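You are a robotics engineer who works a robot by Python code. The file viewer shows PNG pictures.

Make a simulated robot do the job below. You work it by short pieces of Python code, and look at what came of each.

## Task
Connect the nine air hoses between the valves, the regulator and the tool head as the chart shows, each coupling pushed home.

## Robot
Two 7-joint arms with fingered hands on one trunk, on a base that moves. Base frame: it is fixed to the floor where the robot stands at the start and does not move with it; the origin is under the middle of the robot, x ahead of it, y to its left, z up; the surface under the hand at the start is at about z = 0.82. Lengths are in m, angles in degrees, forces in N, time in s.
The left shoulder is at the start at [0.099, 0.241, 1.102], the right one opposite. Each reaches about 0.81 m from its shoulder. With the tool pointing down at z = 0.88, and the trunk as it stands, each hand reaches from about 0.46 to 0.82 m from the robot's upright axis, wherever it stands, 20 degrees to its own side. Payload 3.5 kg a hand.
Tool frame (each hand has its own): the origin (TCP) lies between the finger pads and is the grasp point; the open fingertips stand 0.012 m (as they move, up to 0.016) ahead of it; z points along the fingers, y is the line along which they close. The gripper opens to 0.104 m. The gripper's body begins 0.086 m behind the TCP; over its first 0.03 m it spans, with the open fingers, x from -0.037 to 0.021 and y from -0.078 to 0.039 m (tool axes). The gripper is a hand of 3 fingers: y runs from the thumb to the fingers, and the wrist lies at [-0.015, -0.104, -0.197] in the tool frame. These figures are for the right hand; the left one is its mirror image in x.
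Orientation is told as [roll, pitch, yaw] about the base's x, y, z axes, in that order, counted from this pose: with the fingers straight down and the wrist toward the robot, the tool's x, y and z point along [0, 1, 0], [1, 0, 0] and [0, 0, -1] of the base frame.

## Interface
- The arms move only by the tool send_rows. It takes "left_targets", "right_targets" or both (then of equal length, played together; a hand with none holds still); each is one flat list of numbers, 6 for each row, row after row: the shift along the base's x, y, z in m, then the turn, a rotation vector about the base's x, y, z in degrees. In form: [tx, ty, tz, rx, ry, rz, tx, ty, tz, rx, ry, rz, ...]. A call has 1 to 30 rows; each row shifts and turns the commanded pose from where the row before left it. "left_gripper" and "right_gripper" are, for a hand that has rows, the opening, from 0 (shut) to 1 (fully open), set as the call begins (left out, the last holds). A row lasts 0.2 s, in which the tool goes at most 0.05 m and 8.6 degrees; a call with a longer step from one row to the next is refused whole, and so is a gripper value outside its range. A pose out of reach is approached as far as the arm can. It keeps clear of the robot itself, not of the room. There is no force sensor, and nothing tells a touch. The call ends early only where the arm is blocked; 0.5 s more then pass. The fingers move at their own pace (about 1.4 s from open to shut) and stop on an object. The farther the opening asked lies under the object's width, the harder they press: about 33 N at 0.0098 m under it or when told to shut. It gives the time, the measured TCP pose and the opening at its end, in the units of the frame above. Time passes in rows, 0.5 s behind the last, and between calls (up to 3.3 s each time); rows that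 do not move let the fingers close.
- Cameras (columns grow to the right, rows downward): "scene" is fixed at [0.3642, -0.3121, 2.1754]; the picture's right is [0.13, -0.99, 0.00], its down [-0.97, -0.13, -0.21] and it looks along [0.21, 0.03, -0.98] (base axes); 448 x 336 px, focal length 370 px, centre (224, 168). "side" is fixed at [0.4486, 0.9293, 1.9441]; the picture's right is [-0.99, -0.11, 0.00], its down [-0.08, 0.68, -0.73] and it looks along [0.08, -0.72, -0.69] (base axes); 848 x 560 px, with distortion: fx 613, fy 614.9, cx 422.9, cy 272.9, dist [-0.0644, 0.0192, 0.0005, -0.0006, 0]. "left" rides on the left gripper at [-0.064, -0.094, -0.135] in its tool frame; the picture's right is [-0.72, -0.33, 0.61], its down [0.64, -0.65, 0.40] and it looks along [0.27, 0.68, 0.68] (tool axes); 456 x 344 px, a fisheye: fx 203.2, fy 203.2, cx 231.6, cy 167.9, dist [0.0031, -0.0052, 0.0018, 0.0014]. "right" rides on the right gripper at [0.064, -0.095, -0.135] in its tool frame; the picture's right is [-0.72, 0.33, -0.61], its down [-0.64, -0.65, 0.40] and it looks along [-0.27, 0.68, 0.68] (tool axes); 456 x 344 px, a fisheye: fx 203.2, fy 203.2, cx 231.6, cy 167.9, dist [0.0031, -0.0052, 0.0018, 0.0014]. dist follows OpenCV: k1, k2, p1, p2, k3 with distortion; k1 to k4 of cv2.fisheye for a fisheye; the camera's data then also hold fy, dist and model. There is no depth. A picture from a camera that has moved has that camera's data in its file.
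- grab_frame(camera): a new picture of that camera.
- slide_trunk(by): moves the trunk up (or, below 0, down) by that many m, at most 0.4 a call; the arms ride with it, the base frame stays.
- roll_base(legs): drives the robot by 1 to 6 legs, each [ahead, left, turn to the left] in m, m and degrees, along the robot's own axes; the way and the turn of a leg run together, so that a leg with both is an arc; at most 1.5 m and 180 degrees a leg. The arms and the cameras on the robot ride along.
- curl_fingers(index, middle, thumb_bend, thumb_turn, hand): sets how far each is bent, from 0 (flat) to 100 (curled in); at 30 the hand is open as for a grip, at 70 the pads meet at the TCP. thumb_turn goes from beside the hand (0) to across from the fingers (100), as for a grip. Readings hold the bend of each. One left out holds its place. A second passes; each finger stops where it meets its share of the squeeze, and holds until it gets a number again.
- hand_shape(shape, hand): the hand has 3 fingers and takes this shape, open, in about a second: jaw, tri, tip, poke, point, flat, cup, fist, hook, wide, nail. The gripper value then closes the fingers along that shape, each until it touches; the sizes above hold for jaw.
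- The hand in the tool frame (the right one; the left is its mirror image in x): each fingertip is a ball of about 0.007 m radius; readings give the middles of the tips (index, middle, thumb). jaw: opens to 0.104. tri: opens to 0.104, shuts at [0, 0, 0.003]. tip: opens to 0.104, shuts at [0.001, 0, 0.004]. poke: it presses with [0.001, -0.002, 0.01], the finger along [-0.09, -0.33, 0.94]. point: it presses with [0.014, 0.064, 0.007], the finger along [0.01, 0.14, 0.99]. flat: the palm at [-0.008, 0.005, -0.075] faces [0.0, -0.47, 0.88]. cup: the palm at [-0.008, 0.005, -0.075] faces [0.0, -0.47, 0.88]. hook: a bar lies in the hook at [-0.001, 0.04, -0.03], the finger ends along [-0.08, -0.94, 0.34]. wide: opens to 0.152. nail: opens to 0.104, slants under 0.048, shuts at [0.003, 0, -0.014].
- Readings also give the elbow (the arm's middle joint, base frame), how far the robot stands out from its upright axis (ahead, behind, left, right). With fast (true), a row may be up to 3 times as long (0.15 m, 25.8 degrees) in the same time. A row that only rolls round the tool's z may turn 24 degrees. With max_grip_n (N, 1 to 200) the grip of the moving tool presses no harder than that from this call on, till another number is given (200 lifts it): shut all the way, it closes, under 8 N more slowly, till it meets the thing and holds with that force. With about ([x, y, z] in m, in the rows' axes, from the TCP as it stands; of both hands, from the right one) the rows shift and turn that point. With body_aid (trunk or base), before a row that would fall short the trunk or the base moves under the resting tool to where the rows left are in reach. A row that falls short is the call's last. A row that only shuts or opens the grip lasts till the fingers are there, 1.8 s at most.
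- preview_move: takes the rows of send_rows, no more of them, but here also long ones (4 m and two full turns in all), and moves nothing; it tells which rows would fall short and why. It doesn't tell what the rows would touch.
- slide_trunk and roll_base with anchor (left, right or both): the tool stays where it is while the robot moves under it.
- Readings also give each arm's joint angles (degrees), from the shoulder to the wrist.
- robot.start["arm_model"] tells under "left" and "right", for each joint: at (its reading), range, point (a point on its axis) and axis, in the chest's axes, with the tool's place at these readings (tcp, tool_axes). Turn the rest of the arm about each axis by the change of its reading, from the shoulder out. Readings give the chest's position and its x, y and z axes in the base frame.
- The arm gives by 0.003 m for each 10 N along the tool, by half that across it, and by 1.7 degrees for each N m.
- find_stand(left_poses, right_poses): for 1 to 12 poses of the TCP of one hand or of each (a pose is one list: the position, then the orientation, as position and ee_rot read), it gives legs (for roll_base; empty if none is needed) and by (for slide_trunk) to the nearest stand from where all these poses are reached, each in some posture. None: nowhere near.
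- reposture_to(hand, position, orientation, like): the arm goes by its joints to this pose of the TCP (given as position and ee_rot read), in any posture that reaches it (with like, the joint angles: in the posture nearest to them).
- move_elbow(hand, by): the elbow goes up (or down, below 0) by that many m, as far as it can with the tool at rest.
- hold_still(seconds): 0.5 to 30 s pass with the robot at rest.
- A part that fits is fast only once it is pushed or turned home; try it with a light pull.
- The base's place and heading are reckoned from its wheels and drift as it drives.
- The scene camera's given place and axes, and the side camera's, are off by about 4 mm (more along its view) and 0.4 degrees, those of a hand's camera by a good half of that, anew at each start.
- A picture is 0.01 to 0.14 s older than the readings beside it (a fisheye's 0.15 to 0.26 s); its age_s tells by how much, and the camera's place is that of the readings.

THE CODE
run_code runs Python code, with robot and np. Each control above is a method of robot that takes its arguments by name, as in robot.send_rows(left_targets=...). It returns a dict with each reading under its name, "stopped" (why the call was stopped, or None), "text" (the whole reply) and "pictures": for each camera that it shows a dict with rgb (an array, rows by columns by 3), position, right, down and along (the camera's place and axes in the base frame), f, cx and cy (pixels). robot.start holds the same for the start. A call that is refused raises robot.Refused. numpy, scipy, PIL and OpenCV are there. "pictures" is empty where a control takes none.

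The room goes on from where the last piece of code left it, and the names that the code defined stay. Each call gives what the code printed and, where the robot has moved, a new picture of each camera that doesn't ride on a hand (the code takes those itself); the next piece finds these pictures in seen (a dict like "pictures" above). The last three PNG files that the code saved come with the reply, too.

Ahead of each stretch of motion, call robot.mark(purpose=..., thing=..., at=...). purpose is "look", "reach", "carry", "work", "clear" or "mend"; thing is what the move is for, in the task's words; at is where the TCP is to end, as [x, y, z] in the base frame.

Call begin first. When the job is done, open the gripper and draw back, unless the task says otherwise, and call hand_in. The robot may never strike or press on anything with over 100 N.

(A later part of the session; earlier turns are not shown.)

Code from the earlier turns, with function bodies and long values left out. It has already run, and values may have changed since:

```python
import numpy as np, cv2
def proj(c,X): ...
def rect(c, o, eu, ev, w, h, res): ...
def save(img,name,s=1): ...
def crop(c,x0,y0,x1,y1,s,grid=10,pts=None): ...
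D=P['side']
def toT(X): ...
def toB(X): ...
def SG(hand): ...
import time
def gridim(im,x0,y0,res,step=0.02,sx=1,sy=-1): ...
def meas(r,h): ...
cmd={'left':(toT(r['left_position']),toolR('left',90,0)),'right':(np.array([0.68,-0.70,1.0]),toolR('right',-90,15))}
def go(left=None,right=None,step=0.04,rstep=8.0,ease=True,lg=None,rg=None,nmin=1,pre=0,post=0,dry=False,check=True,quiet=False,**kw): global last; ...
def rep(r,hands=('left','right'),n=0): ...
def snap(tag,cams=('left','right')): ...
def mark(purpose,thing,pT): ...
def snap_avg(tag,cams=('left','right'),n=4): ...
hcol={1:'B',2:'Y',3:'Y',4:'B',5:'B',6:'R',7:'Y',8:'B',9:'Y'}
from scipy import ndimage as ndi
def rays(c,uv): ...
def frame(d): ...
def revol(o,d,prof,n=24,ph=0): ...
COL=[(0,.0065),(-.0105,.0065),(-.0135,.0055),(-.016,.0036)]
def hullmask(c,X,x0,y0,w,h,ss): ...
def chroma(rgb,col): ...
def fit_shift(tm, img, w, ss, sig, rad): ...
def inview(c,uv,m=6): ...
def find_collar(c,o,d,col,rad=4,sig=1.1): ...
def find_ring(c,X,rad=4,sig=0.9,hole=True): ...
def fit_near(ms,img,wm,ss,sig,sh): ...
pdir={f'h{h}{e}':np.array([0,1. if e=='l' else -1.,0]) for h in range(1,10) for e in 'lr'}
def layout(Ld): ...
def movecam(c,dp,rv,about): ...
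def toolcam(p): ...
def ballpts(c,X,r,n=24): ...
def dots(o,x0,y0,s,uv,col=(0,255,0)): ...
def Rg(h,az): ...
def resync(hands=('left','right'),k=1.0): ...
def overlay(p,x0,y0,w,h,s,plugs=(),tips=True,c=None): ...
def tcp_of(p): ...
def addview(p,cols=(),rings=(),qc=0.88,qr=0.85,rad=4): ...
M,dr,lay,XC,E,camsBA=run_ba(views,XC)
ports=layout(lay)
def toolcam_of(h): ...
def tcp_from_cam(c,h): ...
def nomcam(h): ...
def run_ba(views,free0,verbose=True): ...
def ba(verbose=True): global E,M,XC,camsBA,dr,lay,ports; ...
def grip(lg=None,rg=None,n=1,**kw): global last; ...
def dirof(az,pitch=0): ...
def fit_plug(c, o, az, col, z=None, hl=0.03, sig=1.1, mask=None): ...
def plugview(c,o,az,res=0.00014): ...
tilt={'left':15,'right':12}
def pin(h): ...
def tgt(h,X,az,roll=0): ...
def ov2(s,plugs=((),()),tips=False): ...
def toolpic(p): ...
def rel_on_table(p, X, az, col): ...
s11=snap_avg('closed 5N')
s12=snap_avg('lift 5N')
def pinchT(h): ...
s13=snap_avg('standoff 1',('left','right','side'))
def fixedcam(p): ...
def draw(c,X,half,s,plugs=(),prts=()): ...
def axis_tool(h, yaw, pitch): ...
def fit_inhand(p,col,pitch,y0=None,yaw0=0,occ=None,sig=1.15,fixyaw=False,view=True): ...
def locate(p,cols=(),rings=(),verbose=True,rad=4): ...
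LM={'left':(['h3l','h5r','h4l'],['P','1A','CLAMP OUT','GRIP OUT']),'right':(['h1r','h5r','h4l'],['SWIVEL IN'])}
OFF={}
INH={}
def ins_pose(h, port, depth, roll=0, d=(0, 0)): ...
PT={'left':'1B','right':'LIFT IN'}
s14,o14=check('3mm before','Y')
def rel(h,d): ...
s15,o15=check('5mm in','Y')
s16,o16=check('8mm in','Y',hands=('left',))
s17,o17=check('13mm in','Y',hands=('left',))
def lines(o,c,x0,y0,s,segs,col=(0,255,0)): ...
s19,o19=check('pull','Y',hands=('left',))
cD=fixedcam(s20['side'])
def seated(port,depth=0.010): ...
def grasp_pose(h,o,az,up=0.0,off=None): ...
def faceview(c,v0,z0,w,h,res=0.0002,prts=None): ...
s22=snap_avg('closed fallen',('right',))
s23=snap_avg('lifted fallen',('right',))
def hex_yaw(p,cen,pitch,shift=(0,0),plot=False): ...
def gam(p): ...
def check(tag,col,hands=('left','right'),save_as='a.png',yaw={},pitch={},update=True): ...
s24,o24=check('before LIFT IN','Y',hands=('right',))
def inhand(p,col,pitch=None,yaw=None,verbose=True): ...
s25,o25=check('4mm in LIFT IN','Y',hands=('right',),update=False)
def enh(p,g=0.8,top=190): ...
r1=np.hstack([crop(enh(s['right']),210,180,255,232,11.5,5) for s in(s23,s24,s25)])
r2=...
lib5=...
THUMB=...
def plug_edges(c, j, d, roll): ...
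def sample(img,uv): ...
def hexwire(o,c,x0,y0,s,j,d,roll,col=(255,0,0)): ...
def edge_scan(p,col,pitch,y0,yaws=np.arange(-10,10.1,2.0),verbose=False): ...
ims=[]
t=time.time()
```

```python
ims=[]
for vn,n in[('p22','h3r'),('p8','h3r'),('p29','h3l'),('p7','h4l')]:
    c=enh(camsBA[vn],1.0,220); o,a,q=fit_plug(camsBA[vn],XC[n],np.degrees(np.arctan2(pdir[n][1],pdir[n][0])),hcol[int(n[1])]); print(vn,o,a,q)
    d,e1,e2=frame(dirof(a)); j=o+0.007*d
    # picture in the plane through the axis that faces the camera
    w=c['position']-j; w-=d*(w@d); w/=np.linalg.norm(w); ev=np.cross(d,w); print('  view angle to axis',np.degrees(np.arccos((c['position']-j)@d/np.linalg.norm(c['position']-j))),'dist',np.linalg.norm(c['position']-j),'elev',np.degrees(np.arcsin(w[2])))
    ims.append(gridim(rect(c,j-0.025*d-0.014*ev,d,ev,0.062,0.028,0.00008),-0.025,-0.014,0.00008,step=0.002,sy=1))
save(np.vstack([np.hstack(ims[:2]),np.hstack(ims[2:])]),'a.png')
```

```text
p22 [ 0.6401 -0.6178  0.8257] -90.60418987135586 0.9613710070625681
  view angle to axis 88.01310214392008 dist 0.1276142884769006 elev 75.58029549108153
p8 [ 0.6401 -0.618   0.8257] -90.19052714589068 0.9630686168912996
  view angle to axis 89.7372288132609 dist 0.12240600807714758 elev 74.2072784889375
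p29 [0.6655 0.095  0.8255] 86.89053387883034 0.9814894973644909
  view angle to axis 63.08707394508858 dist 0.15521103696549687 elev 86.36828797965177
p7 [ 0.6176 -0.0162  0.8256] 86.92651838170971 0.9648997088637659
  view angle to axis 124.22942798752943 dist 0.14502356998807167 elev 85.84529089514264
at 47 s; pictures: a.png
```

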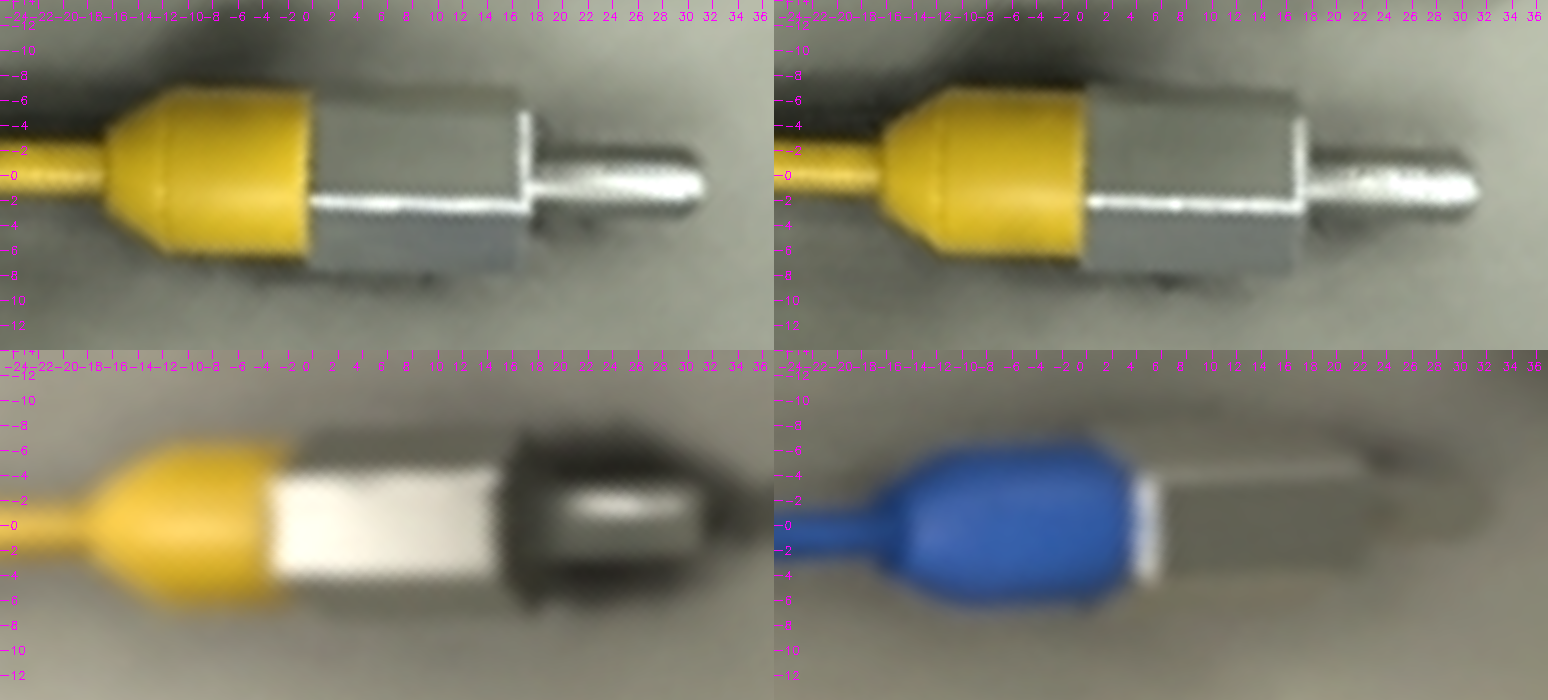

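```python
COL=[(0,.0066),(-.0115,.0066),(-.0163,.0033)]; HEX=[(0,.0078),(.0175,.0078)]; NOSE=[(.0175,.0029),(.0295,.0029),(.0313,.0013)]
exec(lib5.replace('0.0075','0.0078'))
def axisview(p,j,d,c=None,res=0.0001,g=0.8,top=190):
    c=dict(c or toolpic(p)); c['rgb']=enh(p,g,top)['rgb']
    w=c['position']-j; w-=d*(w@d); w/=np.linalg.norm(w); ev=np.cross(d,w)*(-SG(p['name']))
    im=rect(c,j-0.034*d-0.013*ev,d,ev,0.056,0.026,res)
    for t in(-0.0066,0,0.0066):
        for s_ in np.arange(-0.034,0.022,0.002): cv2.circle(im,(int((s_+0.034)/res),int(round((t+0.013)/res))),1,(255,0,0),-1)
    cv2.line(im,(int(0.034/res),0),(int(0.034/res),8),(255,0,0),1)
    return im
ims=[]
for s,h,y in[(s12,'left',0),(s14,'left',0),(s16,'left',-3.5),(s17,'left',-3.5),(s19,'left',-3.5),(s22,'right',0),(s23,'right',0),(s24,'right',0),(s25,'right',0)]:
    j,d=inhand(s[h],'Y',yaw=y); im=axisview(s[h],j,d); cv2.putText(im,s[h]['tag'],(5,15),0,0.5,(0,0,255),1); ims.append(im)
save(np.vstack([np.hstack(ims[i:i+3]) for i in(0,3,6)]),'a.png')
```

```text
left in hand off [-0.5  0.  -0.4] y0 -1.5 hexyaw 1 (0.02) hose -1.3 q 0.93 tips [[-2.8, 11.2, -13.7], [-2.4, -14.5, -14.6]]
   left in hand off [-0.2  0.   0.6] y0 -1.0 hexyaw 1 (0.02) hose 2.5 q 0.95 tips [[-2.6, 11.1, -12.9], [-1.2, -13.0, -15.0]]
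   left in hand off [-0.9  0.   0.7] y0 -1.6 hexyaw -4 (0.02) hose 1.7 q 0.94 tips [[-3.4, 9.6, -13.4], [-4.3, -13.0, -15.4]]
   left in hand off [-2.1  0.  -0.2] y0 -1.6 hexyaw -4 (0.02) hose -2.3 q 0.93 tips [[-3.4, 9.6, -13.4], [-4.3, -13.0, -15.4]]
   left in hand off [-0.4  0.   0.2] y0 -1.1 hexyaw -3 (0.01) hose -1.5 q 0.94 tips [[-4.3, 9.7, -14.1], [-2.8, -12.0, -15.2]]
   right in hand off [0.6 0.  0.6] y0 -1.3 hexyaw -9 (0.05) hose -5.7 q 0.97 tips [[2.8, 12.2, -14.2], [3.1, -15.0, -14.7]]
   right in hand off [0.4 0.  0.8] y0 -1.3 hexyaw -9 (0.05) hose -21.9 q 0.91 tips [[4.2, 11.3, -12.9], [2.3, -14.1, -14.9]]
   right in hand off [0.2 0.  2.3] y0 -1.8 hexyaw -10 (0.04) hose 5.1 q 0.97 tips [[4.7, 10.1, -13.8], [2.3, -14.1, -14.9]]
   right in hand off [0.6 0.  2.8] y0 -1.2 hexyaw 5 (0.04) hose -1.7 q 0.98 tips [[4.7, 10.1, -13.8], [3.1, -12.5, -15.2]]
at 47 s; pictures: a.png
```

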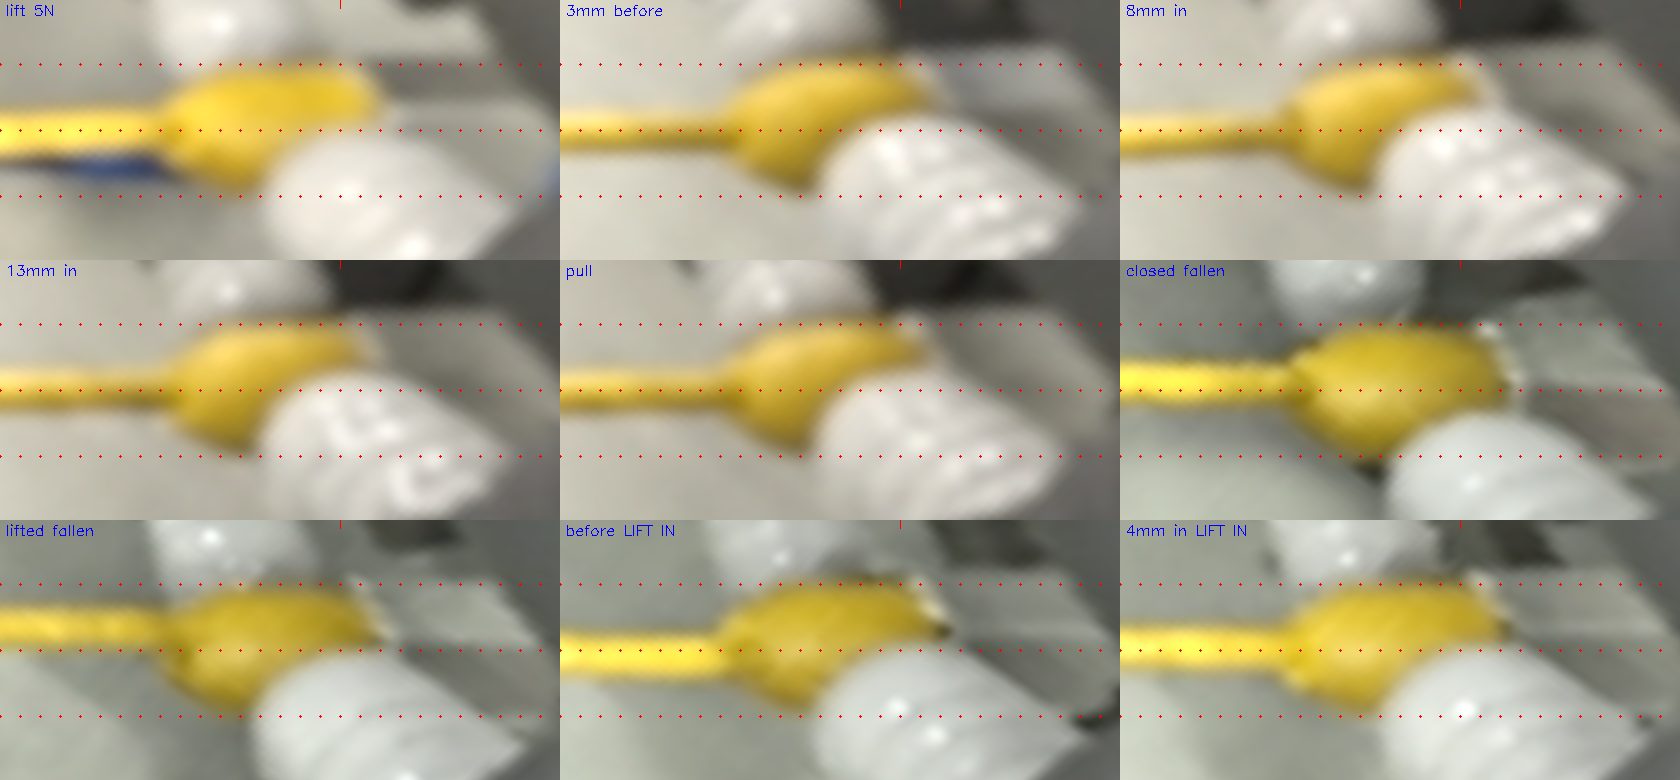

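```python
def axis_meas(p,j,d,col,res=0.0002):
    c=toolpic(p); w=c['position']-j; w-=d*(w@d); w/=np.linalg.norm(w); ev=np.cross(d,w)*(-SG(p['name']))
    im=rect(c,j-0.034*d-0.013*ev,d,ev,0.056,0.026,res).astype(np.float32); t=np.arange(im.shape[0])*res*1000-13; s=np.arange(im.shape[1])*res*1000-34
    ch=chroma(im,col)/(im.mean(2)+25); out=[]
    for s0,s1 in[(-24,-19.5),(-34,-29)]:
        pr=ch[:,(s>=s0)&(s<=s1)].mean(1); pr=np.where(abs(t)<7,pr,pr.min()); w_=np.clip(pr-(pr.max()+np.median(pr[abs(t)<7]))/2*0.85,0,None); out.append((w_*t).sum()/w_.sum())
    g=im.mean(2)[:,(s>=3.5)&(s<=10)].mean(1); dg=np.abs(np.gradient(ndi.gaussian_filter1d(g,1.5)))/(res*1000); k=np.where((t>-10.2)&(t<-5.5),dg,0); i=k.argmax()
    return out[0],out[1],t[i],k[i]/g[i],ev
def inhand(p,col,pitch=None,yaw=None,verbose=True,prior=0.0):
    h=p['name']; pitch=tilt[h] if pitch is None else pitch
    tips=np.array(p['read'][h+'_fingertips']); y0=0.8*(tips[0,1]+tips[2,1])/2-0.0002
    y=prior if yaw is None else yaw
    f=fit_inhand(p,col,pitch,y0,yaw0=y,fixyaw=True,view=False); th,th2,ts,con,ev=axis_meas(p,f['j'],f['d'],col)
    ky=abs(ev[1])
    y_hose=y+np.degrees(np.arctan((th2-th)/9.8))/ky          # from the hose's own direction
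    y_long=y+np.degrees(np.arctan((th-(ts+7.9))/28.5))/ky   # from hose exit to the hexagon's outline
    y_mid=y+np.degrees(np.arctan(th/14.))/ky
    if yaw is None:
        wl=(1/2.0**2 if con>0.03 else 1/5.**2); W=[wl,1/4.**2,1/3.**2]; y=np.dot(W,[y_long,y_hose,prior])/sum(W)
        f=fit_inhand(p,col,pitch,y0,yaw0=y,fixyaw=True,view=False)
    if verbose: print('  ',h,'off',f['off'].round(1),'y0 %.1f | hose t %.1f %.1f sil %.1f (%.2f) | yaw hose %.1f long %.1f -> %.1f q %.2f'%(y0*1000,th,th2,ts,con,y_hose,y_long,y,f['q']))
    YAW[h]=y
    return f['j'],f['d']
YAW={}
for s,h in[(s11,'left'),(s12,'left'),(s13,'left'),(s14,'left'),(s16,'left'),(s17,'left'),(s19,'left'),(s22,'right'),(s23,'right'),(s24,'right'),(s25,'right')]:
    print(s[h]['tag'],end=''); inhand(s[h],'Y')
def check(tag,col,hands=('left','right'),save_as='a.png',yaw={},pitch={},update=True,prior={}):
    s=snap_avg(tag,('left','right','side')); out={}
    for h in('left','right'): out[h]=locate(s[h],*LM[h],verbose=h in hands)
    cD=fixedcam(s['side']); rows=[]
    for h in hands:
        c,P_,R_=out[h]; oh='right' if h=='left' else 'left'
        j,d=inhand(s[h],col,pitch.get(h),yaw.get(h),prior=prior.get(h,0.0))
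        if update: INH[h]=(j,d); OFF[h]=P_-cmd[h][0]
        g=(P_+R_@j,R_@d); nose=g[0]+0.031*g[1]; out[h+'_nose']=nose-ports[PT[h]]
        print('     nose-port',((nose-ports[PT[h]])*1000).round(1),'plug az %.1f el %.1f'%(np.degrees(np.arctan2(g[1][1],g[1][0])),np.degrees(np.arcsin(g[1][2]))))
        av=np.vstack([axisview(s[h],j,d),np.zeros((4,560,3),np.uint8),draw(enh(c),g[0],70,4,[],[ports[PT[h]]])[150:414]])[:528]
        av=np.vstack([av,np.zeros((528-av.shape[0],av.shape[1],3),np.uint8)])
        rows.append(np.hstack([av,draw(out[oh][0],g[0],22,12,[g],[ports[PT[h]]]),draw(cD,g[0],22,12,[g],[ports[PT[h]]])]))
    save(np.vstack(rows),save_as); return s,out
INH['right']=inhand(s25['right'],'Y',yaw=0.5); OFF['right']=np.array([-0.0016,-0.0013,-0.001])
t1=ins_pose('right','LIFT IN',-0.004); print(cmd['right'][0],t1[0])
mark('mend','yellow hose coupling, square it up before LIFT IN',toT(toB(t1[0])))
r=go(None,rel('right',[-4,0,0])+[t1],step=0.004,rstep=4,ease=False)
s26,o26=check('before LIFT IN 2','Y',hands=('right',))
```

```text
closed 5N   left off [-0.7  0.  -0.3] y0 -0.9 | hose t -0.1 0.2 sil -10.0 (0.18) | yaw hose 2.1 long 5.7 -> 3.7 q 0.89
lift 5N   left off [-0.3  0.  -0.2] y0 -1.5 | hose t -0.2 0.3 sil -7.4 (0.28) | yaw hose 4.1 long -1.9 -> -0.5 q 0.94
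standoff 1   left off [-0.1  0.   0.7] y0 -1.0 | hose t -0.0 0.1 sil -8.2 (0.42) | yaw hose 1.2 long 0.8 -> 0.6 q 0.94
3mm before   left off [-0.5  0.   0.5] y0 -1.0 | hose t 0.3 0.5 sil -8.2 (0.50) | yaw hose 1.2 long 1.7 -> 1.2 q 0.95
8mm in   left off [-1.4  0.   0.3] y0 -1.6 | hose t -0.0 -0.0 sil -8.0 (0.59) | yaw hose -0.2 long 0.2 -> 0.1 q 0.94
13mm in   left off [-2.2  0.  -0.3] y0 -1.6 | hose t -0.5 -0.7 sil -7.4 (0.59) | yaw hose -1.9 long -2.7 -> -1.9 q 0.93
pull   left off [-0.8  0.  -0.1] y0 -1.1 | hose t -0.2 -0.5 sil -7.4 (0.53) | yaw hose -2.1 long -2.1 -> -1.5 q 0.94
closed fallen   right off [0.6 0.  0.5] y0 -1.3 | hose t -0.6 -0.7 sil -9.2 (0.49) | yaw hose -1.3 long 2.0 -> 1.0 q 0.96
lifted fallen   right off [0.6 0.  0.7] y0 -1.3 | hose t -2.2 -2.2 sil -9.8 (0.40) | yaw hose -0.3 long -0.8 -> -0.5 q 0.92
before LIFT IN   right off [0.4 0.  2.2] y0 -1.8 | hose t 0.6 0.4 sil -8.0 (0.30) | yaw hose -2.0 long 2.0 -> 0.9 q 0.97
4mm in LIFT IN   right off [0.6 0.  2.9] y0 -1.2 | hose t -0.3 -0.3 sil -8.2 (0.59) | yaw hose -0.4 long 0.1 -> -0.0 q 0.98
   right off [0.6 0.  2.8] y0 -1.2 | hose t -0.4 -0.5 sil -8.0 (0.54) | yaw hose -0.4 long -0.2 -> 0.5 q 0.98
[ 0.7822 -0.4622  0.848 ] [ 0.7762 -0.4645  0.8481]
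t=49.4 n=10 right pos [ 0.7754 -0.4664  0.8466] err_mm [-0.8 -2.  -1.5] rot_err [-0.1  0.1  0.2] gap 0.0076 bend [74.0, 99.0, 50.0, 100.0] q [79, 42, -54, 60, 99, -77, -85]
right tcp [ 0.7751 -0.4656  0.8467] -cmd [-1.1 -1.1 -1.4] rot [-0.1  0.1  0.3] {'h1r': [-0.2, -1.0]}
   right off [0.1 0.  3.2] y0 -1.2 | hose t 1.2 1.2 sil -8.2 (0.44) | yaw hose 0.6 long 3.9 -> 2.4 q 0.97
     nose-port [-2.9  1.6 -0.7] plug az 1.8 el -0.2
at 49 s; pictures: scene, side, a.png
```

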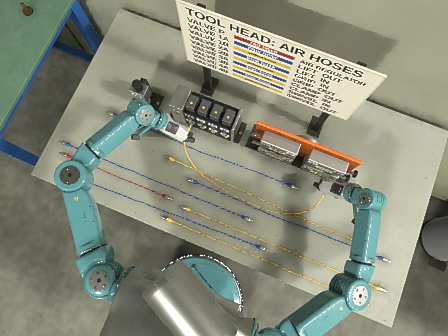

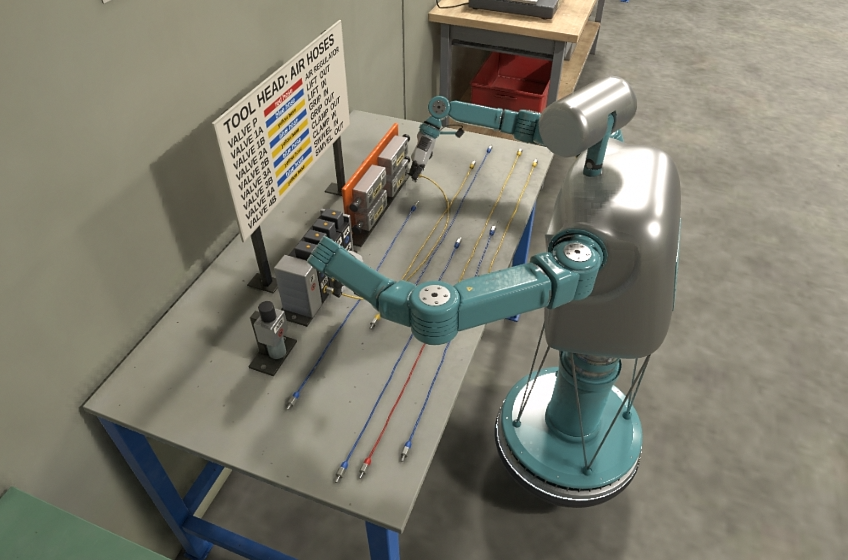

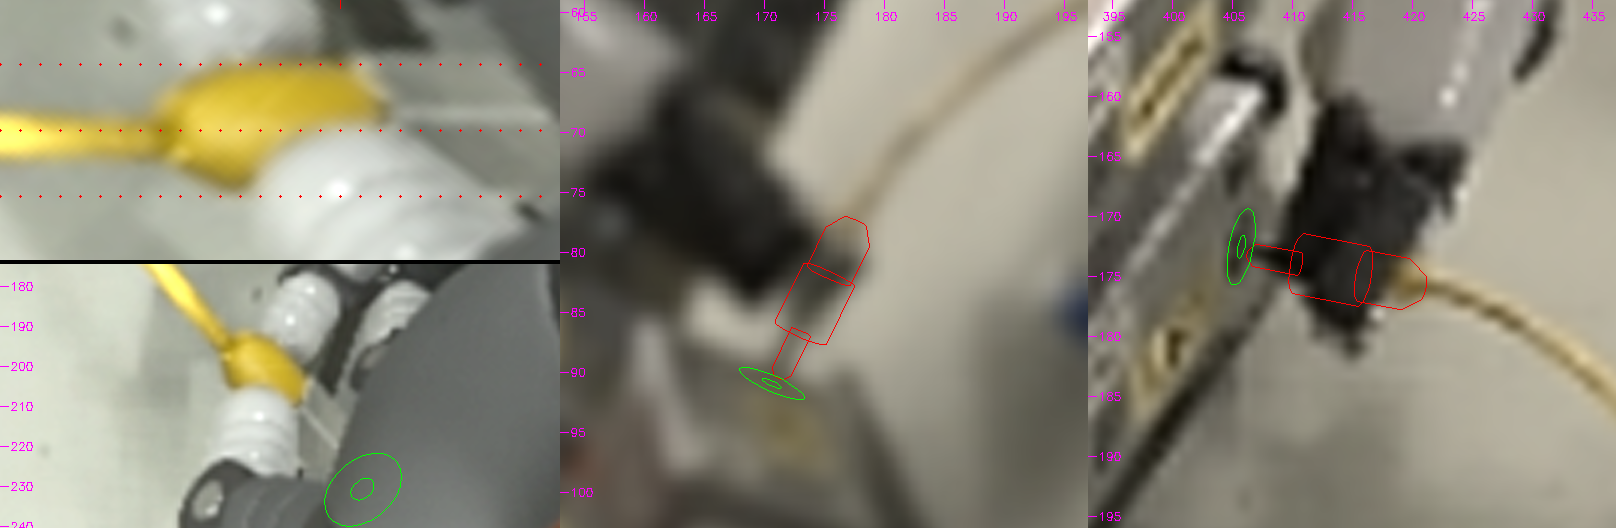

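```python
mark('work','yellow hose coupling into LIFT IN',[0.79,-0.465,0.848])
r=go(None,rel('right',[1.0,-1.0,0.7])+rel('right',[8.5,-1.0,0.7]),step=0.003,ease=False)
s27,o27=check('5mm in LIFT IN','Y',hands=('right',),update=False)
```

```text
t=50.7 n=4 right pos [ 0.7811 -0.4655  0.849 ] err_mm [-3.6 -0.   0.2] rot_err [-0.2  0.2  0.2] gap 0.0084 bend [75.0, 100.0, 50.0, 100.0] q [80, 40, -54, 57, 99, -78, -86]
right tcp [ 0.7817 -0.4661  0.8481] -cmd [-3.  -0.6 -0.7] rot [-0.1  0.3  0.3] {'h1r': [-0.1, -0.1]}
   right off [2.  0.  2.6] y0 -1.4 | hose t -0.3 -0.3 sil -7.8 (0.33) | yaw hose -0.1 long -1.1 -> -0.6 q 0.98
     nose-port [ 1.7 -1.1  0.7] plug az -1.2 el -0.3
at 51 s; pictures: scene, side, a.png
```

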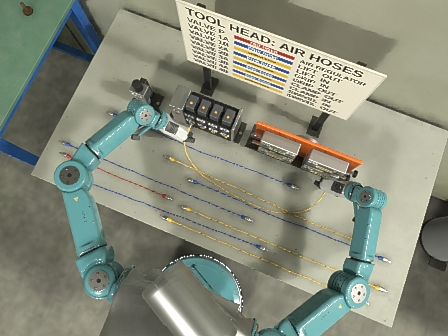

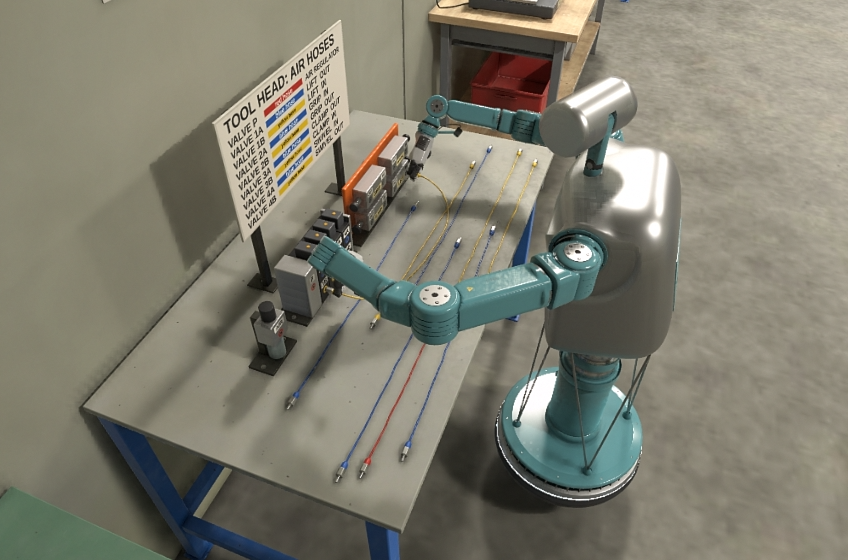

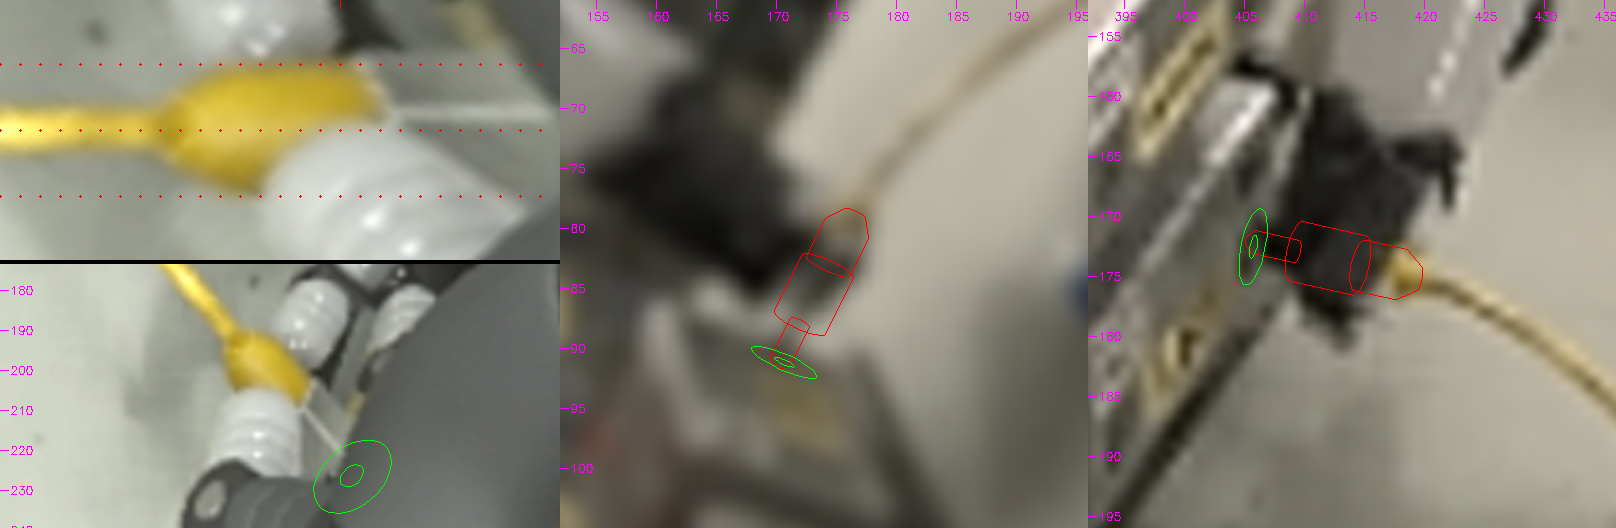

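```python
def stretch(im,lo=None,hi=None):
    f=im.astype(np.float32); lo=np.percentile(f,1) if lo is None else lo; hi=np.percentile(f,97) if hi is None else hi
    return np.clip((f-lo)/(hi-lo)*255,0,255).astype(np.uint8)
s27b=snap_avg('side16',('side',),n=16)['side']
X=ports['LIFT IN']; u=proj(cD,X); print(u)
ims=[]
for p in(D,s13['side'],s26['side'],s27b):
    im=stretch(p['rgb'],20,170); o=crop(im,399,162,419,184,19,2,pts=[u]); ims.append(o)
r1=np.hstack(ims)
ims=[]
for c in(o14['left'][0],o24['left'][0],o26['left'][0],o27['left'][0]):
    u=proj(c,X); x0,y0=int(u[0])-8,int(u[1])-14; ims.append(crop(stretch(c['rgb'],30,200),x0,y0,x0+20,y0+22,19,2,pts=[u]))
save(np.vstack([r1,np.hstack(ims)]),'a.png')
save(np.hstack([faceview(o[ 'right'][0],-0.40,0.985,0.11,0.165,res=0.00022) for o in(o14,o26,o27)]),'b.png')
```

```text
[405.7439 172.5154]
at 51 s; pictures: a.png, b.png
```

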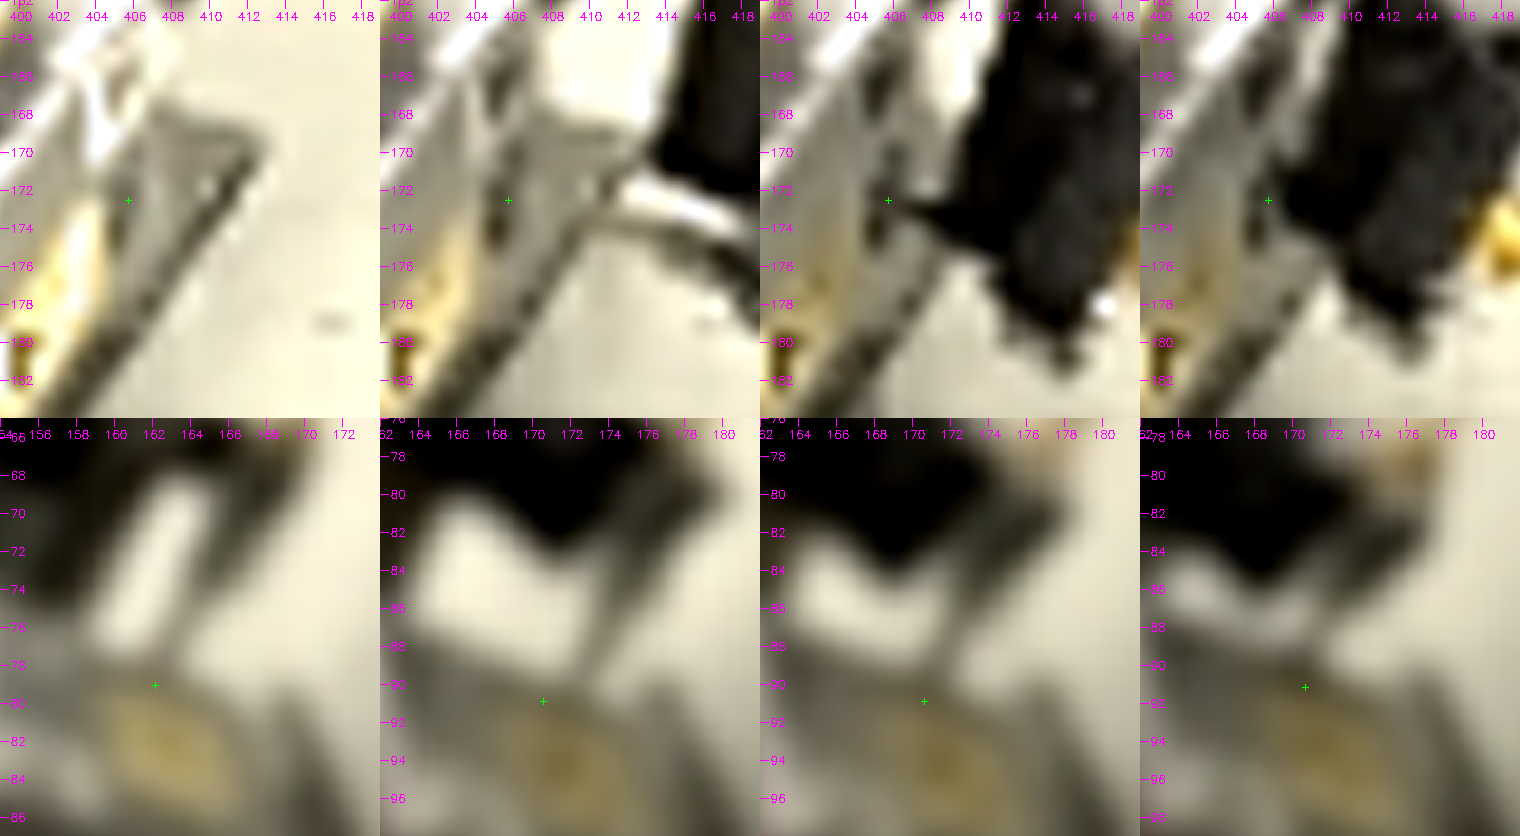

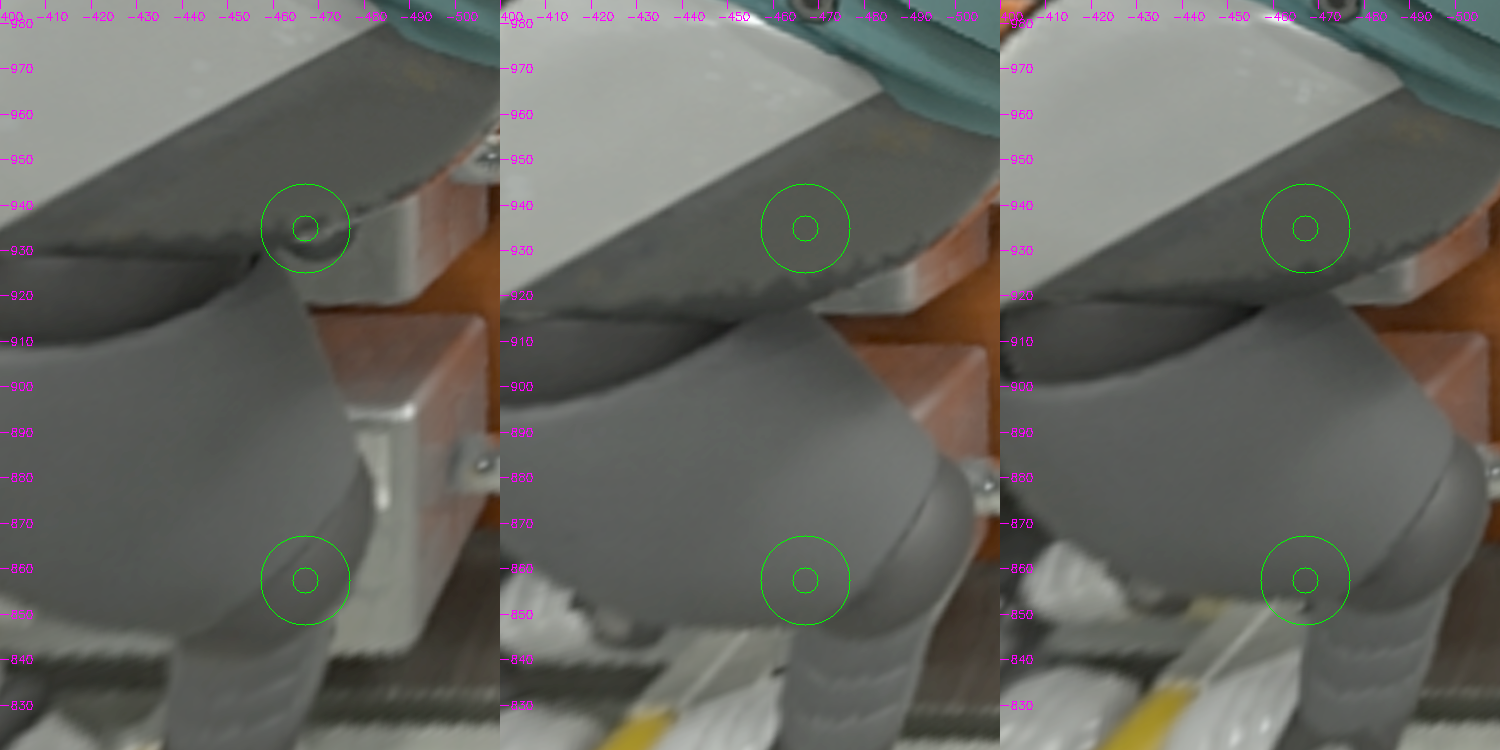

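```python
def find_rect(c,X,w_,h_,col='Y',rad=2,sig=1.0):
    X=np.asarray(X,float); cen=proj(c,X); Q=np.array([X+[0,a*w_/2,b*h_/2] for a in(-1,1) for b in(-1,1)]+[X+[0,0,b*h_/2] for b in(-1,1)])
    uv=proj(c,Q); pad=rad+3; H,W=c['rgb'].shape[:2]
    x0,y0=np.maximum(np.floor(uv.min(0)).astype(int)-pad,0); x1,y1=np.minimum(np.ceil(uv.max(0)).astype(int)+pad,[W,H]); w,h=x1-x0,y1-y0
    m=hullmask(c,Q,x0,y0,w,h,6); f=c['rgb'][y0:y1,x0:x1].astype(np.float32); img=chroma(f,col)/(f.mean(2)+25)
    sh,q,k=fit_shift([m],img,np.ones((h,w)),6,sig,rad); return cen+sh,q,sh
def lab(n): return (ports[n+' OUT']+ports[n+' IN'])/2
save(np.vstack([faceview(camsBA[v],-0.17,0.985,0.33,0.165,res=0.00022) for v in('p2','p1')]),'a.png')
for nm,c in[('p2',camsBA['p2']),('p1',camsBA['p1']),('p0',camsBA['p0']),('D0',camsBA['D0']),('side now',fixedcam(s27b)),('left s24',o24['left'][0]),('left s26',o26['left'][0]),('left s27',o27['left'][0])]:
    print(nm,{n:(find_rect(c,lab(n),0.058,0.020)[2].round(2).tolist(),round(find_rect(c,lab(n),0.058,0.020)[1],2)) for n in('LIFT','SWIVEL','CLAMP','GRIP') if inview(c,proj(c,lab(n)),12)})
c=o27['left'][0]; X=ports['LIFT IN']
for nm,cc in[('left',c),('side',cD)]: print(nm,'px per mm u,v,z',[(proj(cc,X+0.001*e)-proj(cc,X)).round(3).tolist() for e in np.eye(3)],proj(cc,X))
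```

```text
p2 {'LIFT': ([-0.21, 0.12], np.float64(0.91))}
p1 {'LIFT': ([-0.12, 0.14], np.float64(0.68)), 'SWIVEL': ([0.19, 0.03], np.float64(0.51)), 'CLAMP': ([-0.14, 0.12], np.float64(0.75)), 'GRIP': ([-0.13, -0.01], np.float64(0.45))}
p0 {'LIFT': ([0.34, 0.01], np.float64(0.51)), 'SWIVEL': ([0.29, -0.22], np.float64(0.57)), 'CLAMP': ([0.34, 0.21], np.float64(0.42)), 'GRIP': ([0.23, -0.19], np.float64(0.5))}
D0 {'LIFT': ([0.19, -0.19], np.float64(0.72)), 'SWIVEL': ([0.19, -0.64], np.float64(0.74)), 'CLAMP': ([0.21, -0.17], np.float64(0.75)), 'GRIP': ([0.18, -0.48], np.float64(0.76))}
side now {'LIFT': ([-0.03, 0.13], np.float64(0.74)), 'SWIVEL': ([0.15, -0.47], np.float64(0.79)), 'CLAMP': ([0.3, -0.47], np.float64(0.8)), 'GRIP': ([0.19, -0.47], np.float64(0.77))}
left s24 {'LIFT': ([-0.01, -0.65], np.float64(0.92)), 'SWIVEL': ([0.15, -0.65], np.float64(0.62)), 'CLAMP': ([-0.0, -0.47], np.float64(0.9)), 'GRIP': ([0.01, -0.61], np.float64(0.7))}
left s26 {'LIFT': ([-0.14, -0.62], np.float64(0.9)), 'SWIVEL': ([0.14, -0.56], np.float64(0.61)), 'CLAMP': ([-0.13, -0.49], np.float64(0.91)), 'GRIP': ([-0.03, -0.68], np.float64(0.69))}
left s27 {'LIFT': ([-0.03, -0.62], np.float64(0.89)), 'SWIVEL': ([0.05, -0.57], np.float64(0.7)), 'CLAMP': ([-0.02, -0.45], np.float64(0.89)), 'GRIP': ([-0.02, -0.62], np.float64(0.74))}
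left px per mm u,v,z [[-0.131, 0.267], [0.032, 0.086], [-0.271, -0.106]] [170.6597  91.1554]
side px per mm u,v,z [[-0.299, -0.064], [-0.118, 0.172], [-0.005, -0.269]] [405.7439 172.5154]
at 51 s; pictures: a.png
```

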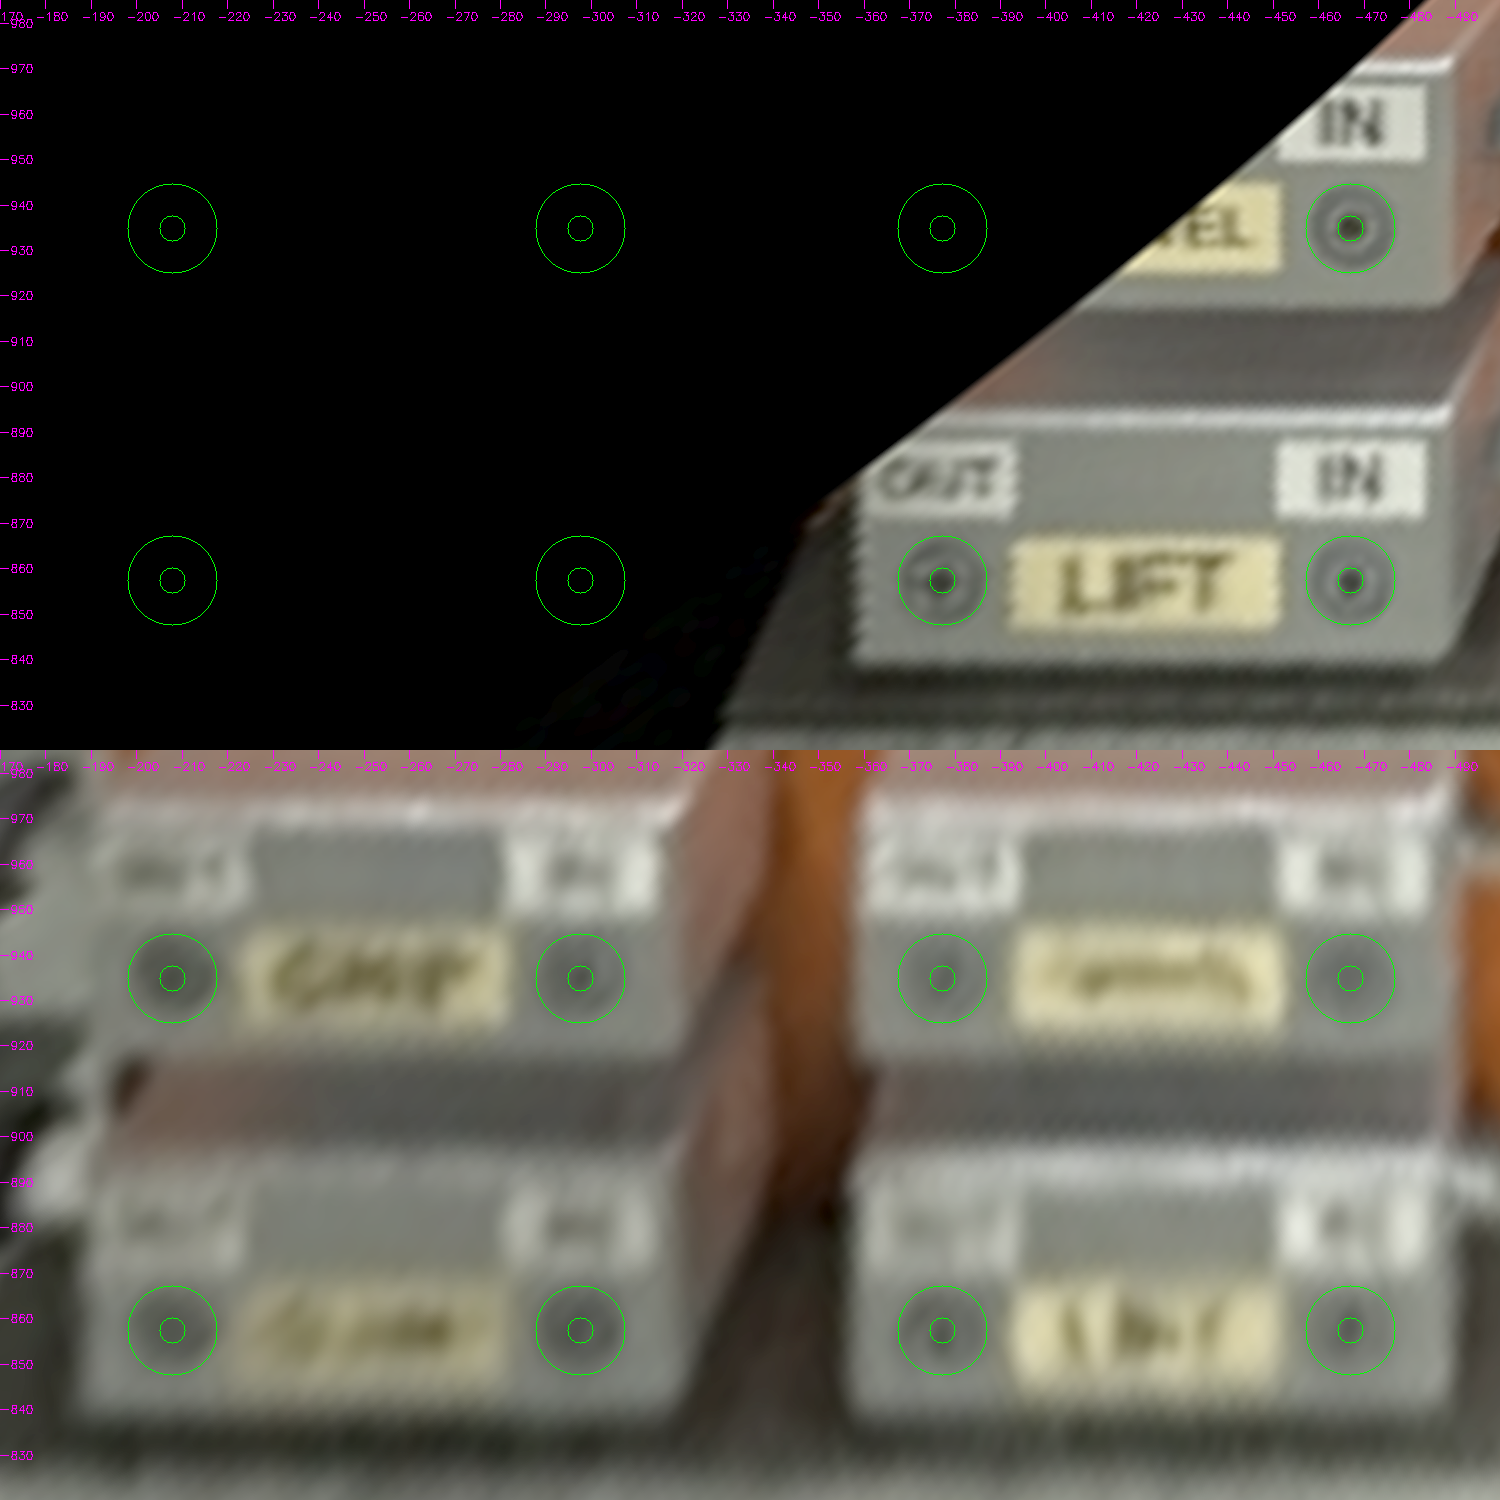

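```python
for s,o,h,pt in[(s24,o24,'right','LIFT IN'),(s25,o25,'right','LIFT IN'),(s26,o26,'right','LIFT IN'),(s27,o27,'right','LIFT IN'),(s14,o14,'left','1B'),(s15,o15,'left','1B'),(s16,o16,'left','1B'),(s17,o17,'left','1B'),(s19,o19,'left','1B')]:
    c,P_,R_=o[h]; j,d=inhand(s[h],'Y',verbose=False); print(s[h]['tag'],'nose',((P_+R_@(j+0.0313*d)-ports[pt])*1000).round(1),'collar',((P_+R_@(j-0.007*d)-ports[pt])*1000).round(1),'yaw',round(YAW[h],1),'cmd',s[h]['cmd'][h][0],'lag',((P_-s[h]['cmd'][h][0])*1000).round(1))
save(np.hstack([enh(s26['right'],0.8,230)['rgb'],enh(s27['right'],0.8,230)['rgb']]),'a.png',2)
```

```text
before LIFT IN nose [-5.6  5.3 -1.3] collar [-43.5  -0.4  -1.3] yaw 0.9 cmd [ 0.7742 -0.4638  0.8457] lag [-1.5 -0.8 -0.5]
4mm in LIFT IN nose [ 1.6  6.  -0.8] collar [-36.4   0.8  -0.7] yaw -0.0 cmd [ 0.7822 -0.4622  0.848 ] lag [-2.2 -1.8 -1.5]
before LIFT IN 2 nose [-2.6  1.6 -0.7] collar [-40.9   0.4  -0.6] yaw 2.4 cmd [ 0.7762 -0.4645  0.8481] lag [-1.1 -1.1 -1.4]
5mm in LIFT IN nose [ 2.  -1.1  0.7] collar [-36.3  -0.3   0.9] yaw -0.6 cmd [ 0.7847 -0.4655  0.8488] lag [-3.  -0.6 -0.7]
3mm before nose [-3.2 -2.1  0.6] collar [-41.3   1.1   0.4] yaw 1.2 cmd [0.7816 0.0779 0.8456] lag [-2.8 -0.1  1. ]
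5mm in nose [ 4.1 -1.2 -0.6] collar [-34.1   1.5  -0.7] yaw 0.6 cmd [0.7896 0.0783 0.8453] lag [-2.8  0.1  0.5]
8mm in nose [ 6.9 -0.5  0.1] collar [-31.3   2.   -0.1] yaw 0.1 cmd [0.7926 0.0777 0.8456] lag [-2.9  0.4  0.6]
13mm in nose [8.5 0.4 1.1] collar [-29.8   1.7   1.1] yaw -1.9 cmd [0.7986 0.0773 0.8458] lag [-6.5  0.5  1.2]
pull nose [9.8 0.9 1.4] collar [-28.5   2.2   1.2] yaw -1.5 cmd [0.7906 0.0773 0.8458] lag [1.5 1.6 1.1]
at 51 s; pictures: a.png
```

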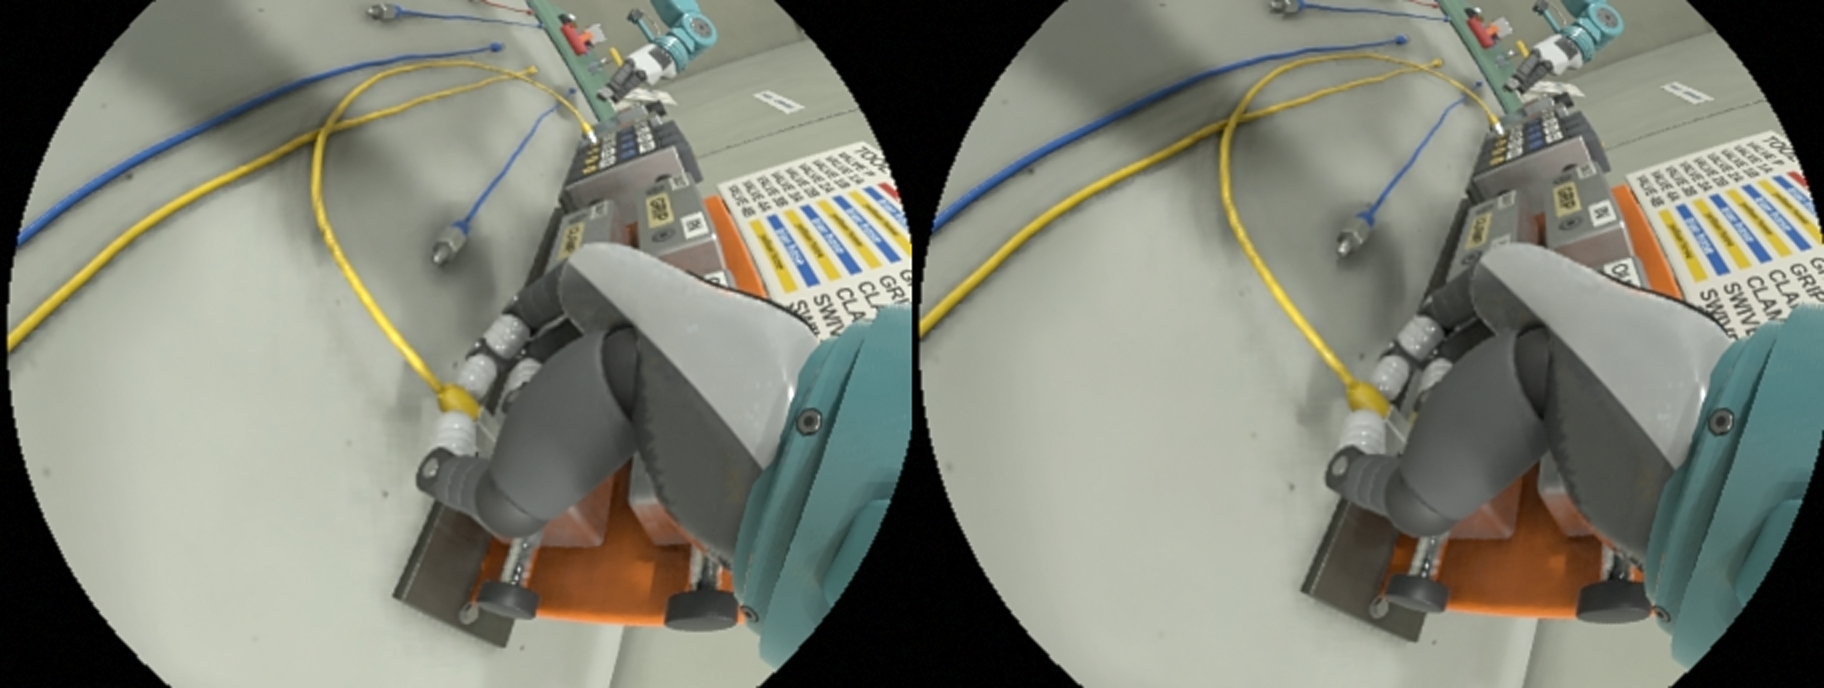

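```python
r=go(None,rel('right',[-5.5,0,0])+rel('right',[-5.5,1.6,-1.8])+rel('right',[0,1.6,-1.8]),step=0.003,ease=False)
s28,o28=check('retry LIFT IN','Y',hands=('right',),update=False)
```

```text
t=51.4 n=1 right pos [ 0.7815 -0.4645  0.8468] err_mm [-3.2 -0.6 -0.2] rot_err [0.  0.2 0.2] gap 0.0084 bend [74.0, 100.0, 50.0, 100.0] q [80, 40, -54, 57, 99, -78, -86]
right tcp [ 0.7818 -0.4645  0.8466] -cmd [-2.9 -0.7 -0.4] rot [-0.   0.2  0.3] {'h1r': [-0.2, 0.3]}
   right off [2.4 0.  2.2] y0 -1.3 | hose t -0.1 -0.0 sil -7.8 (0.31) | yaw hose 0.4 long -0.4 -> -0.2 q 0.97
     nose-port [ 1.3  0.8 -0.4] plug az -0.7 el -0.2
at 51 s; pictures: scene, side, a.png
```

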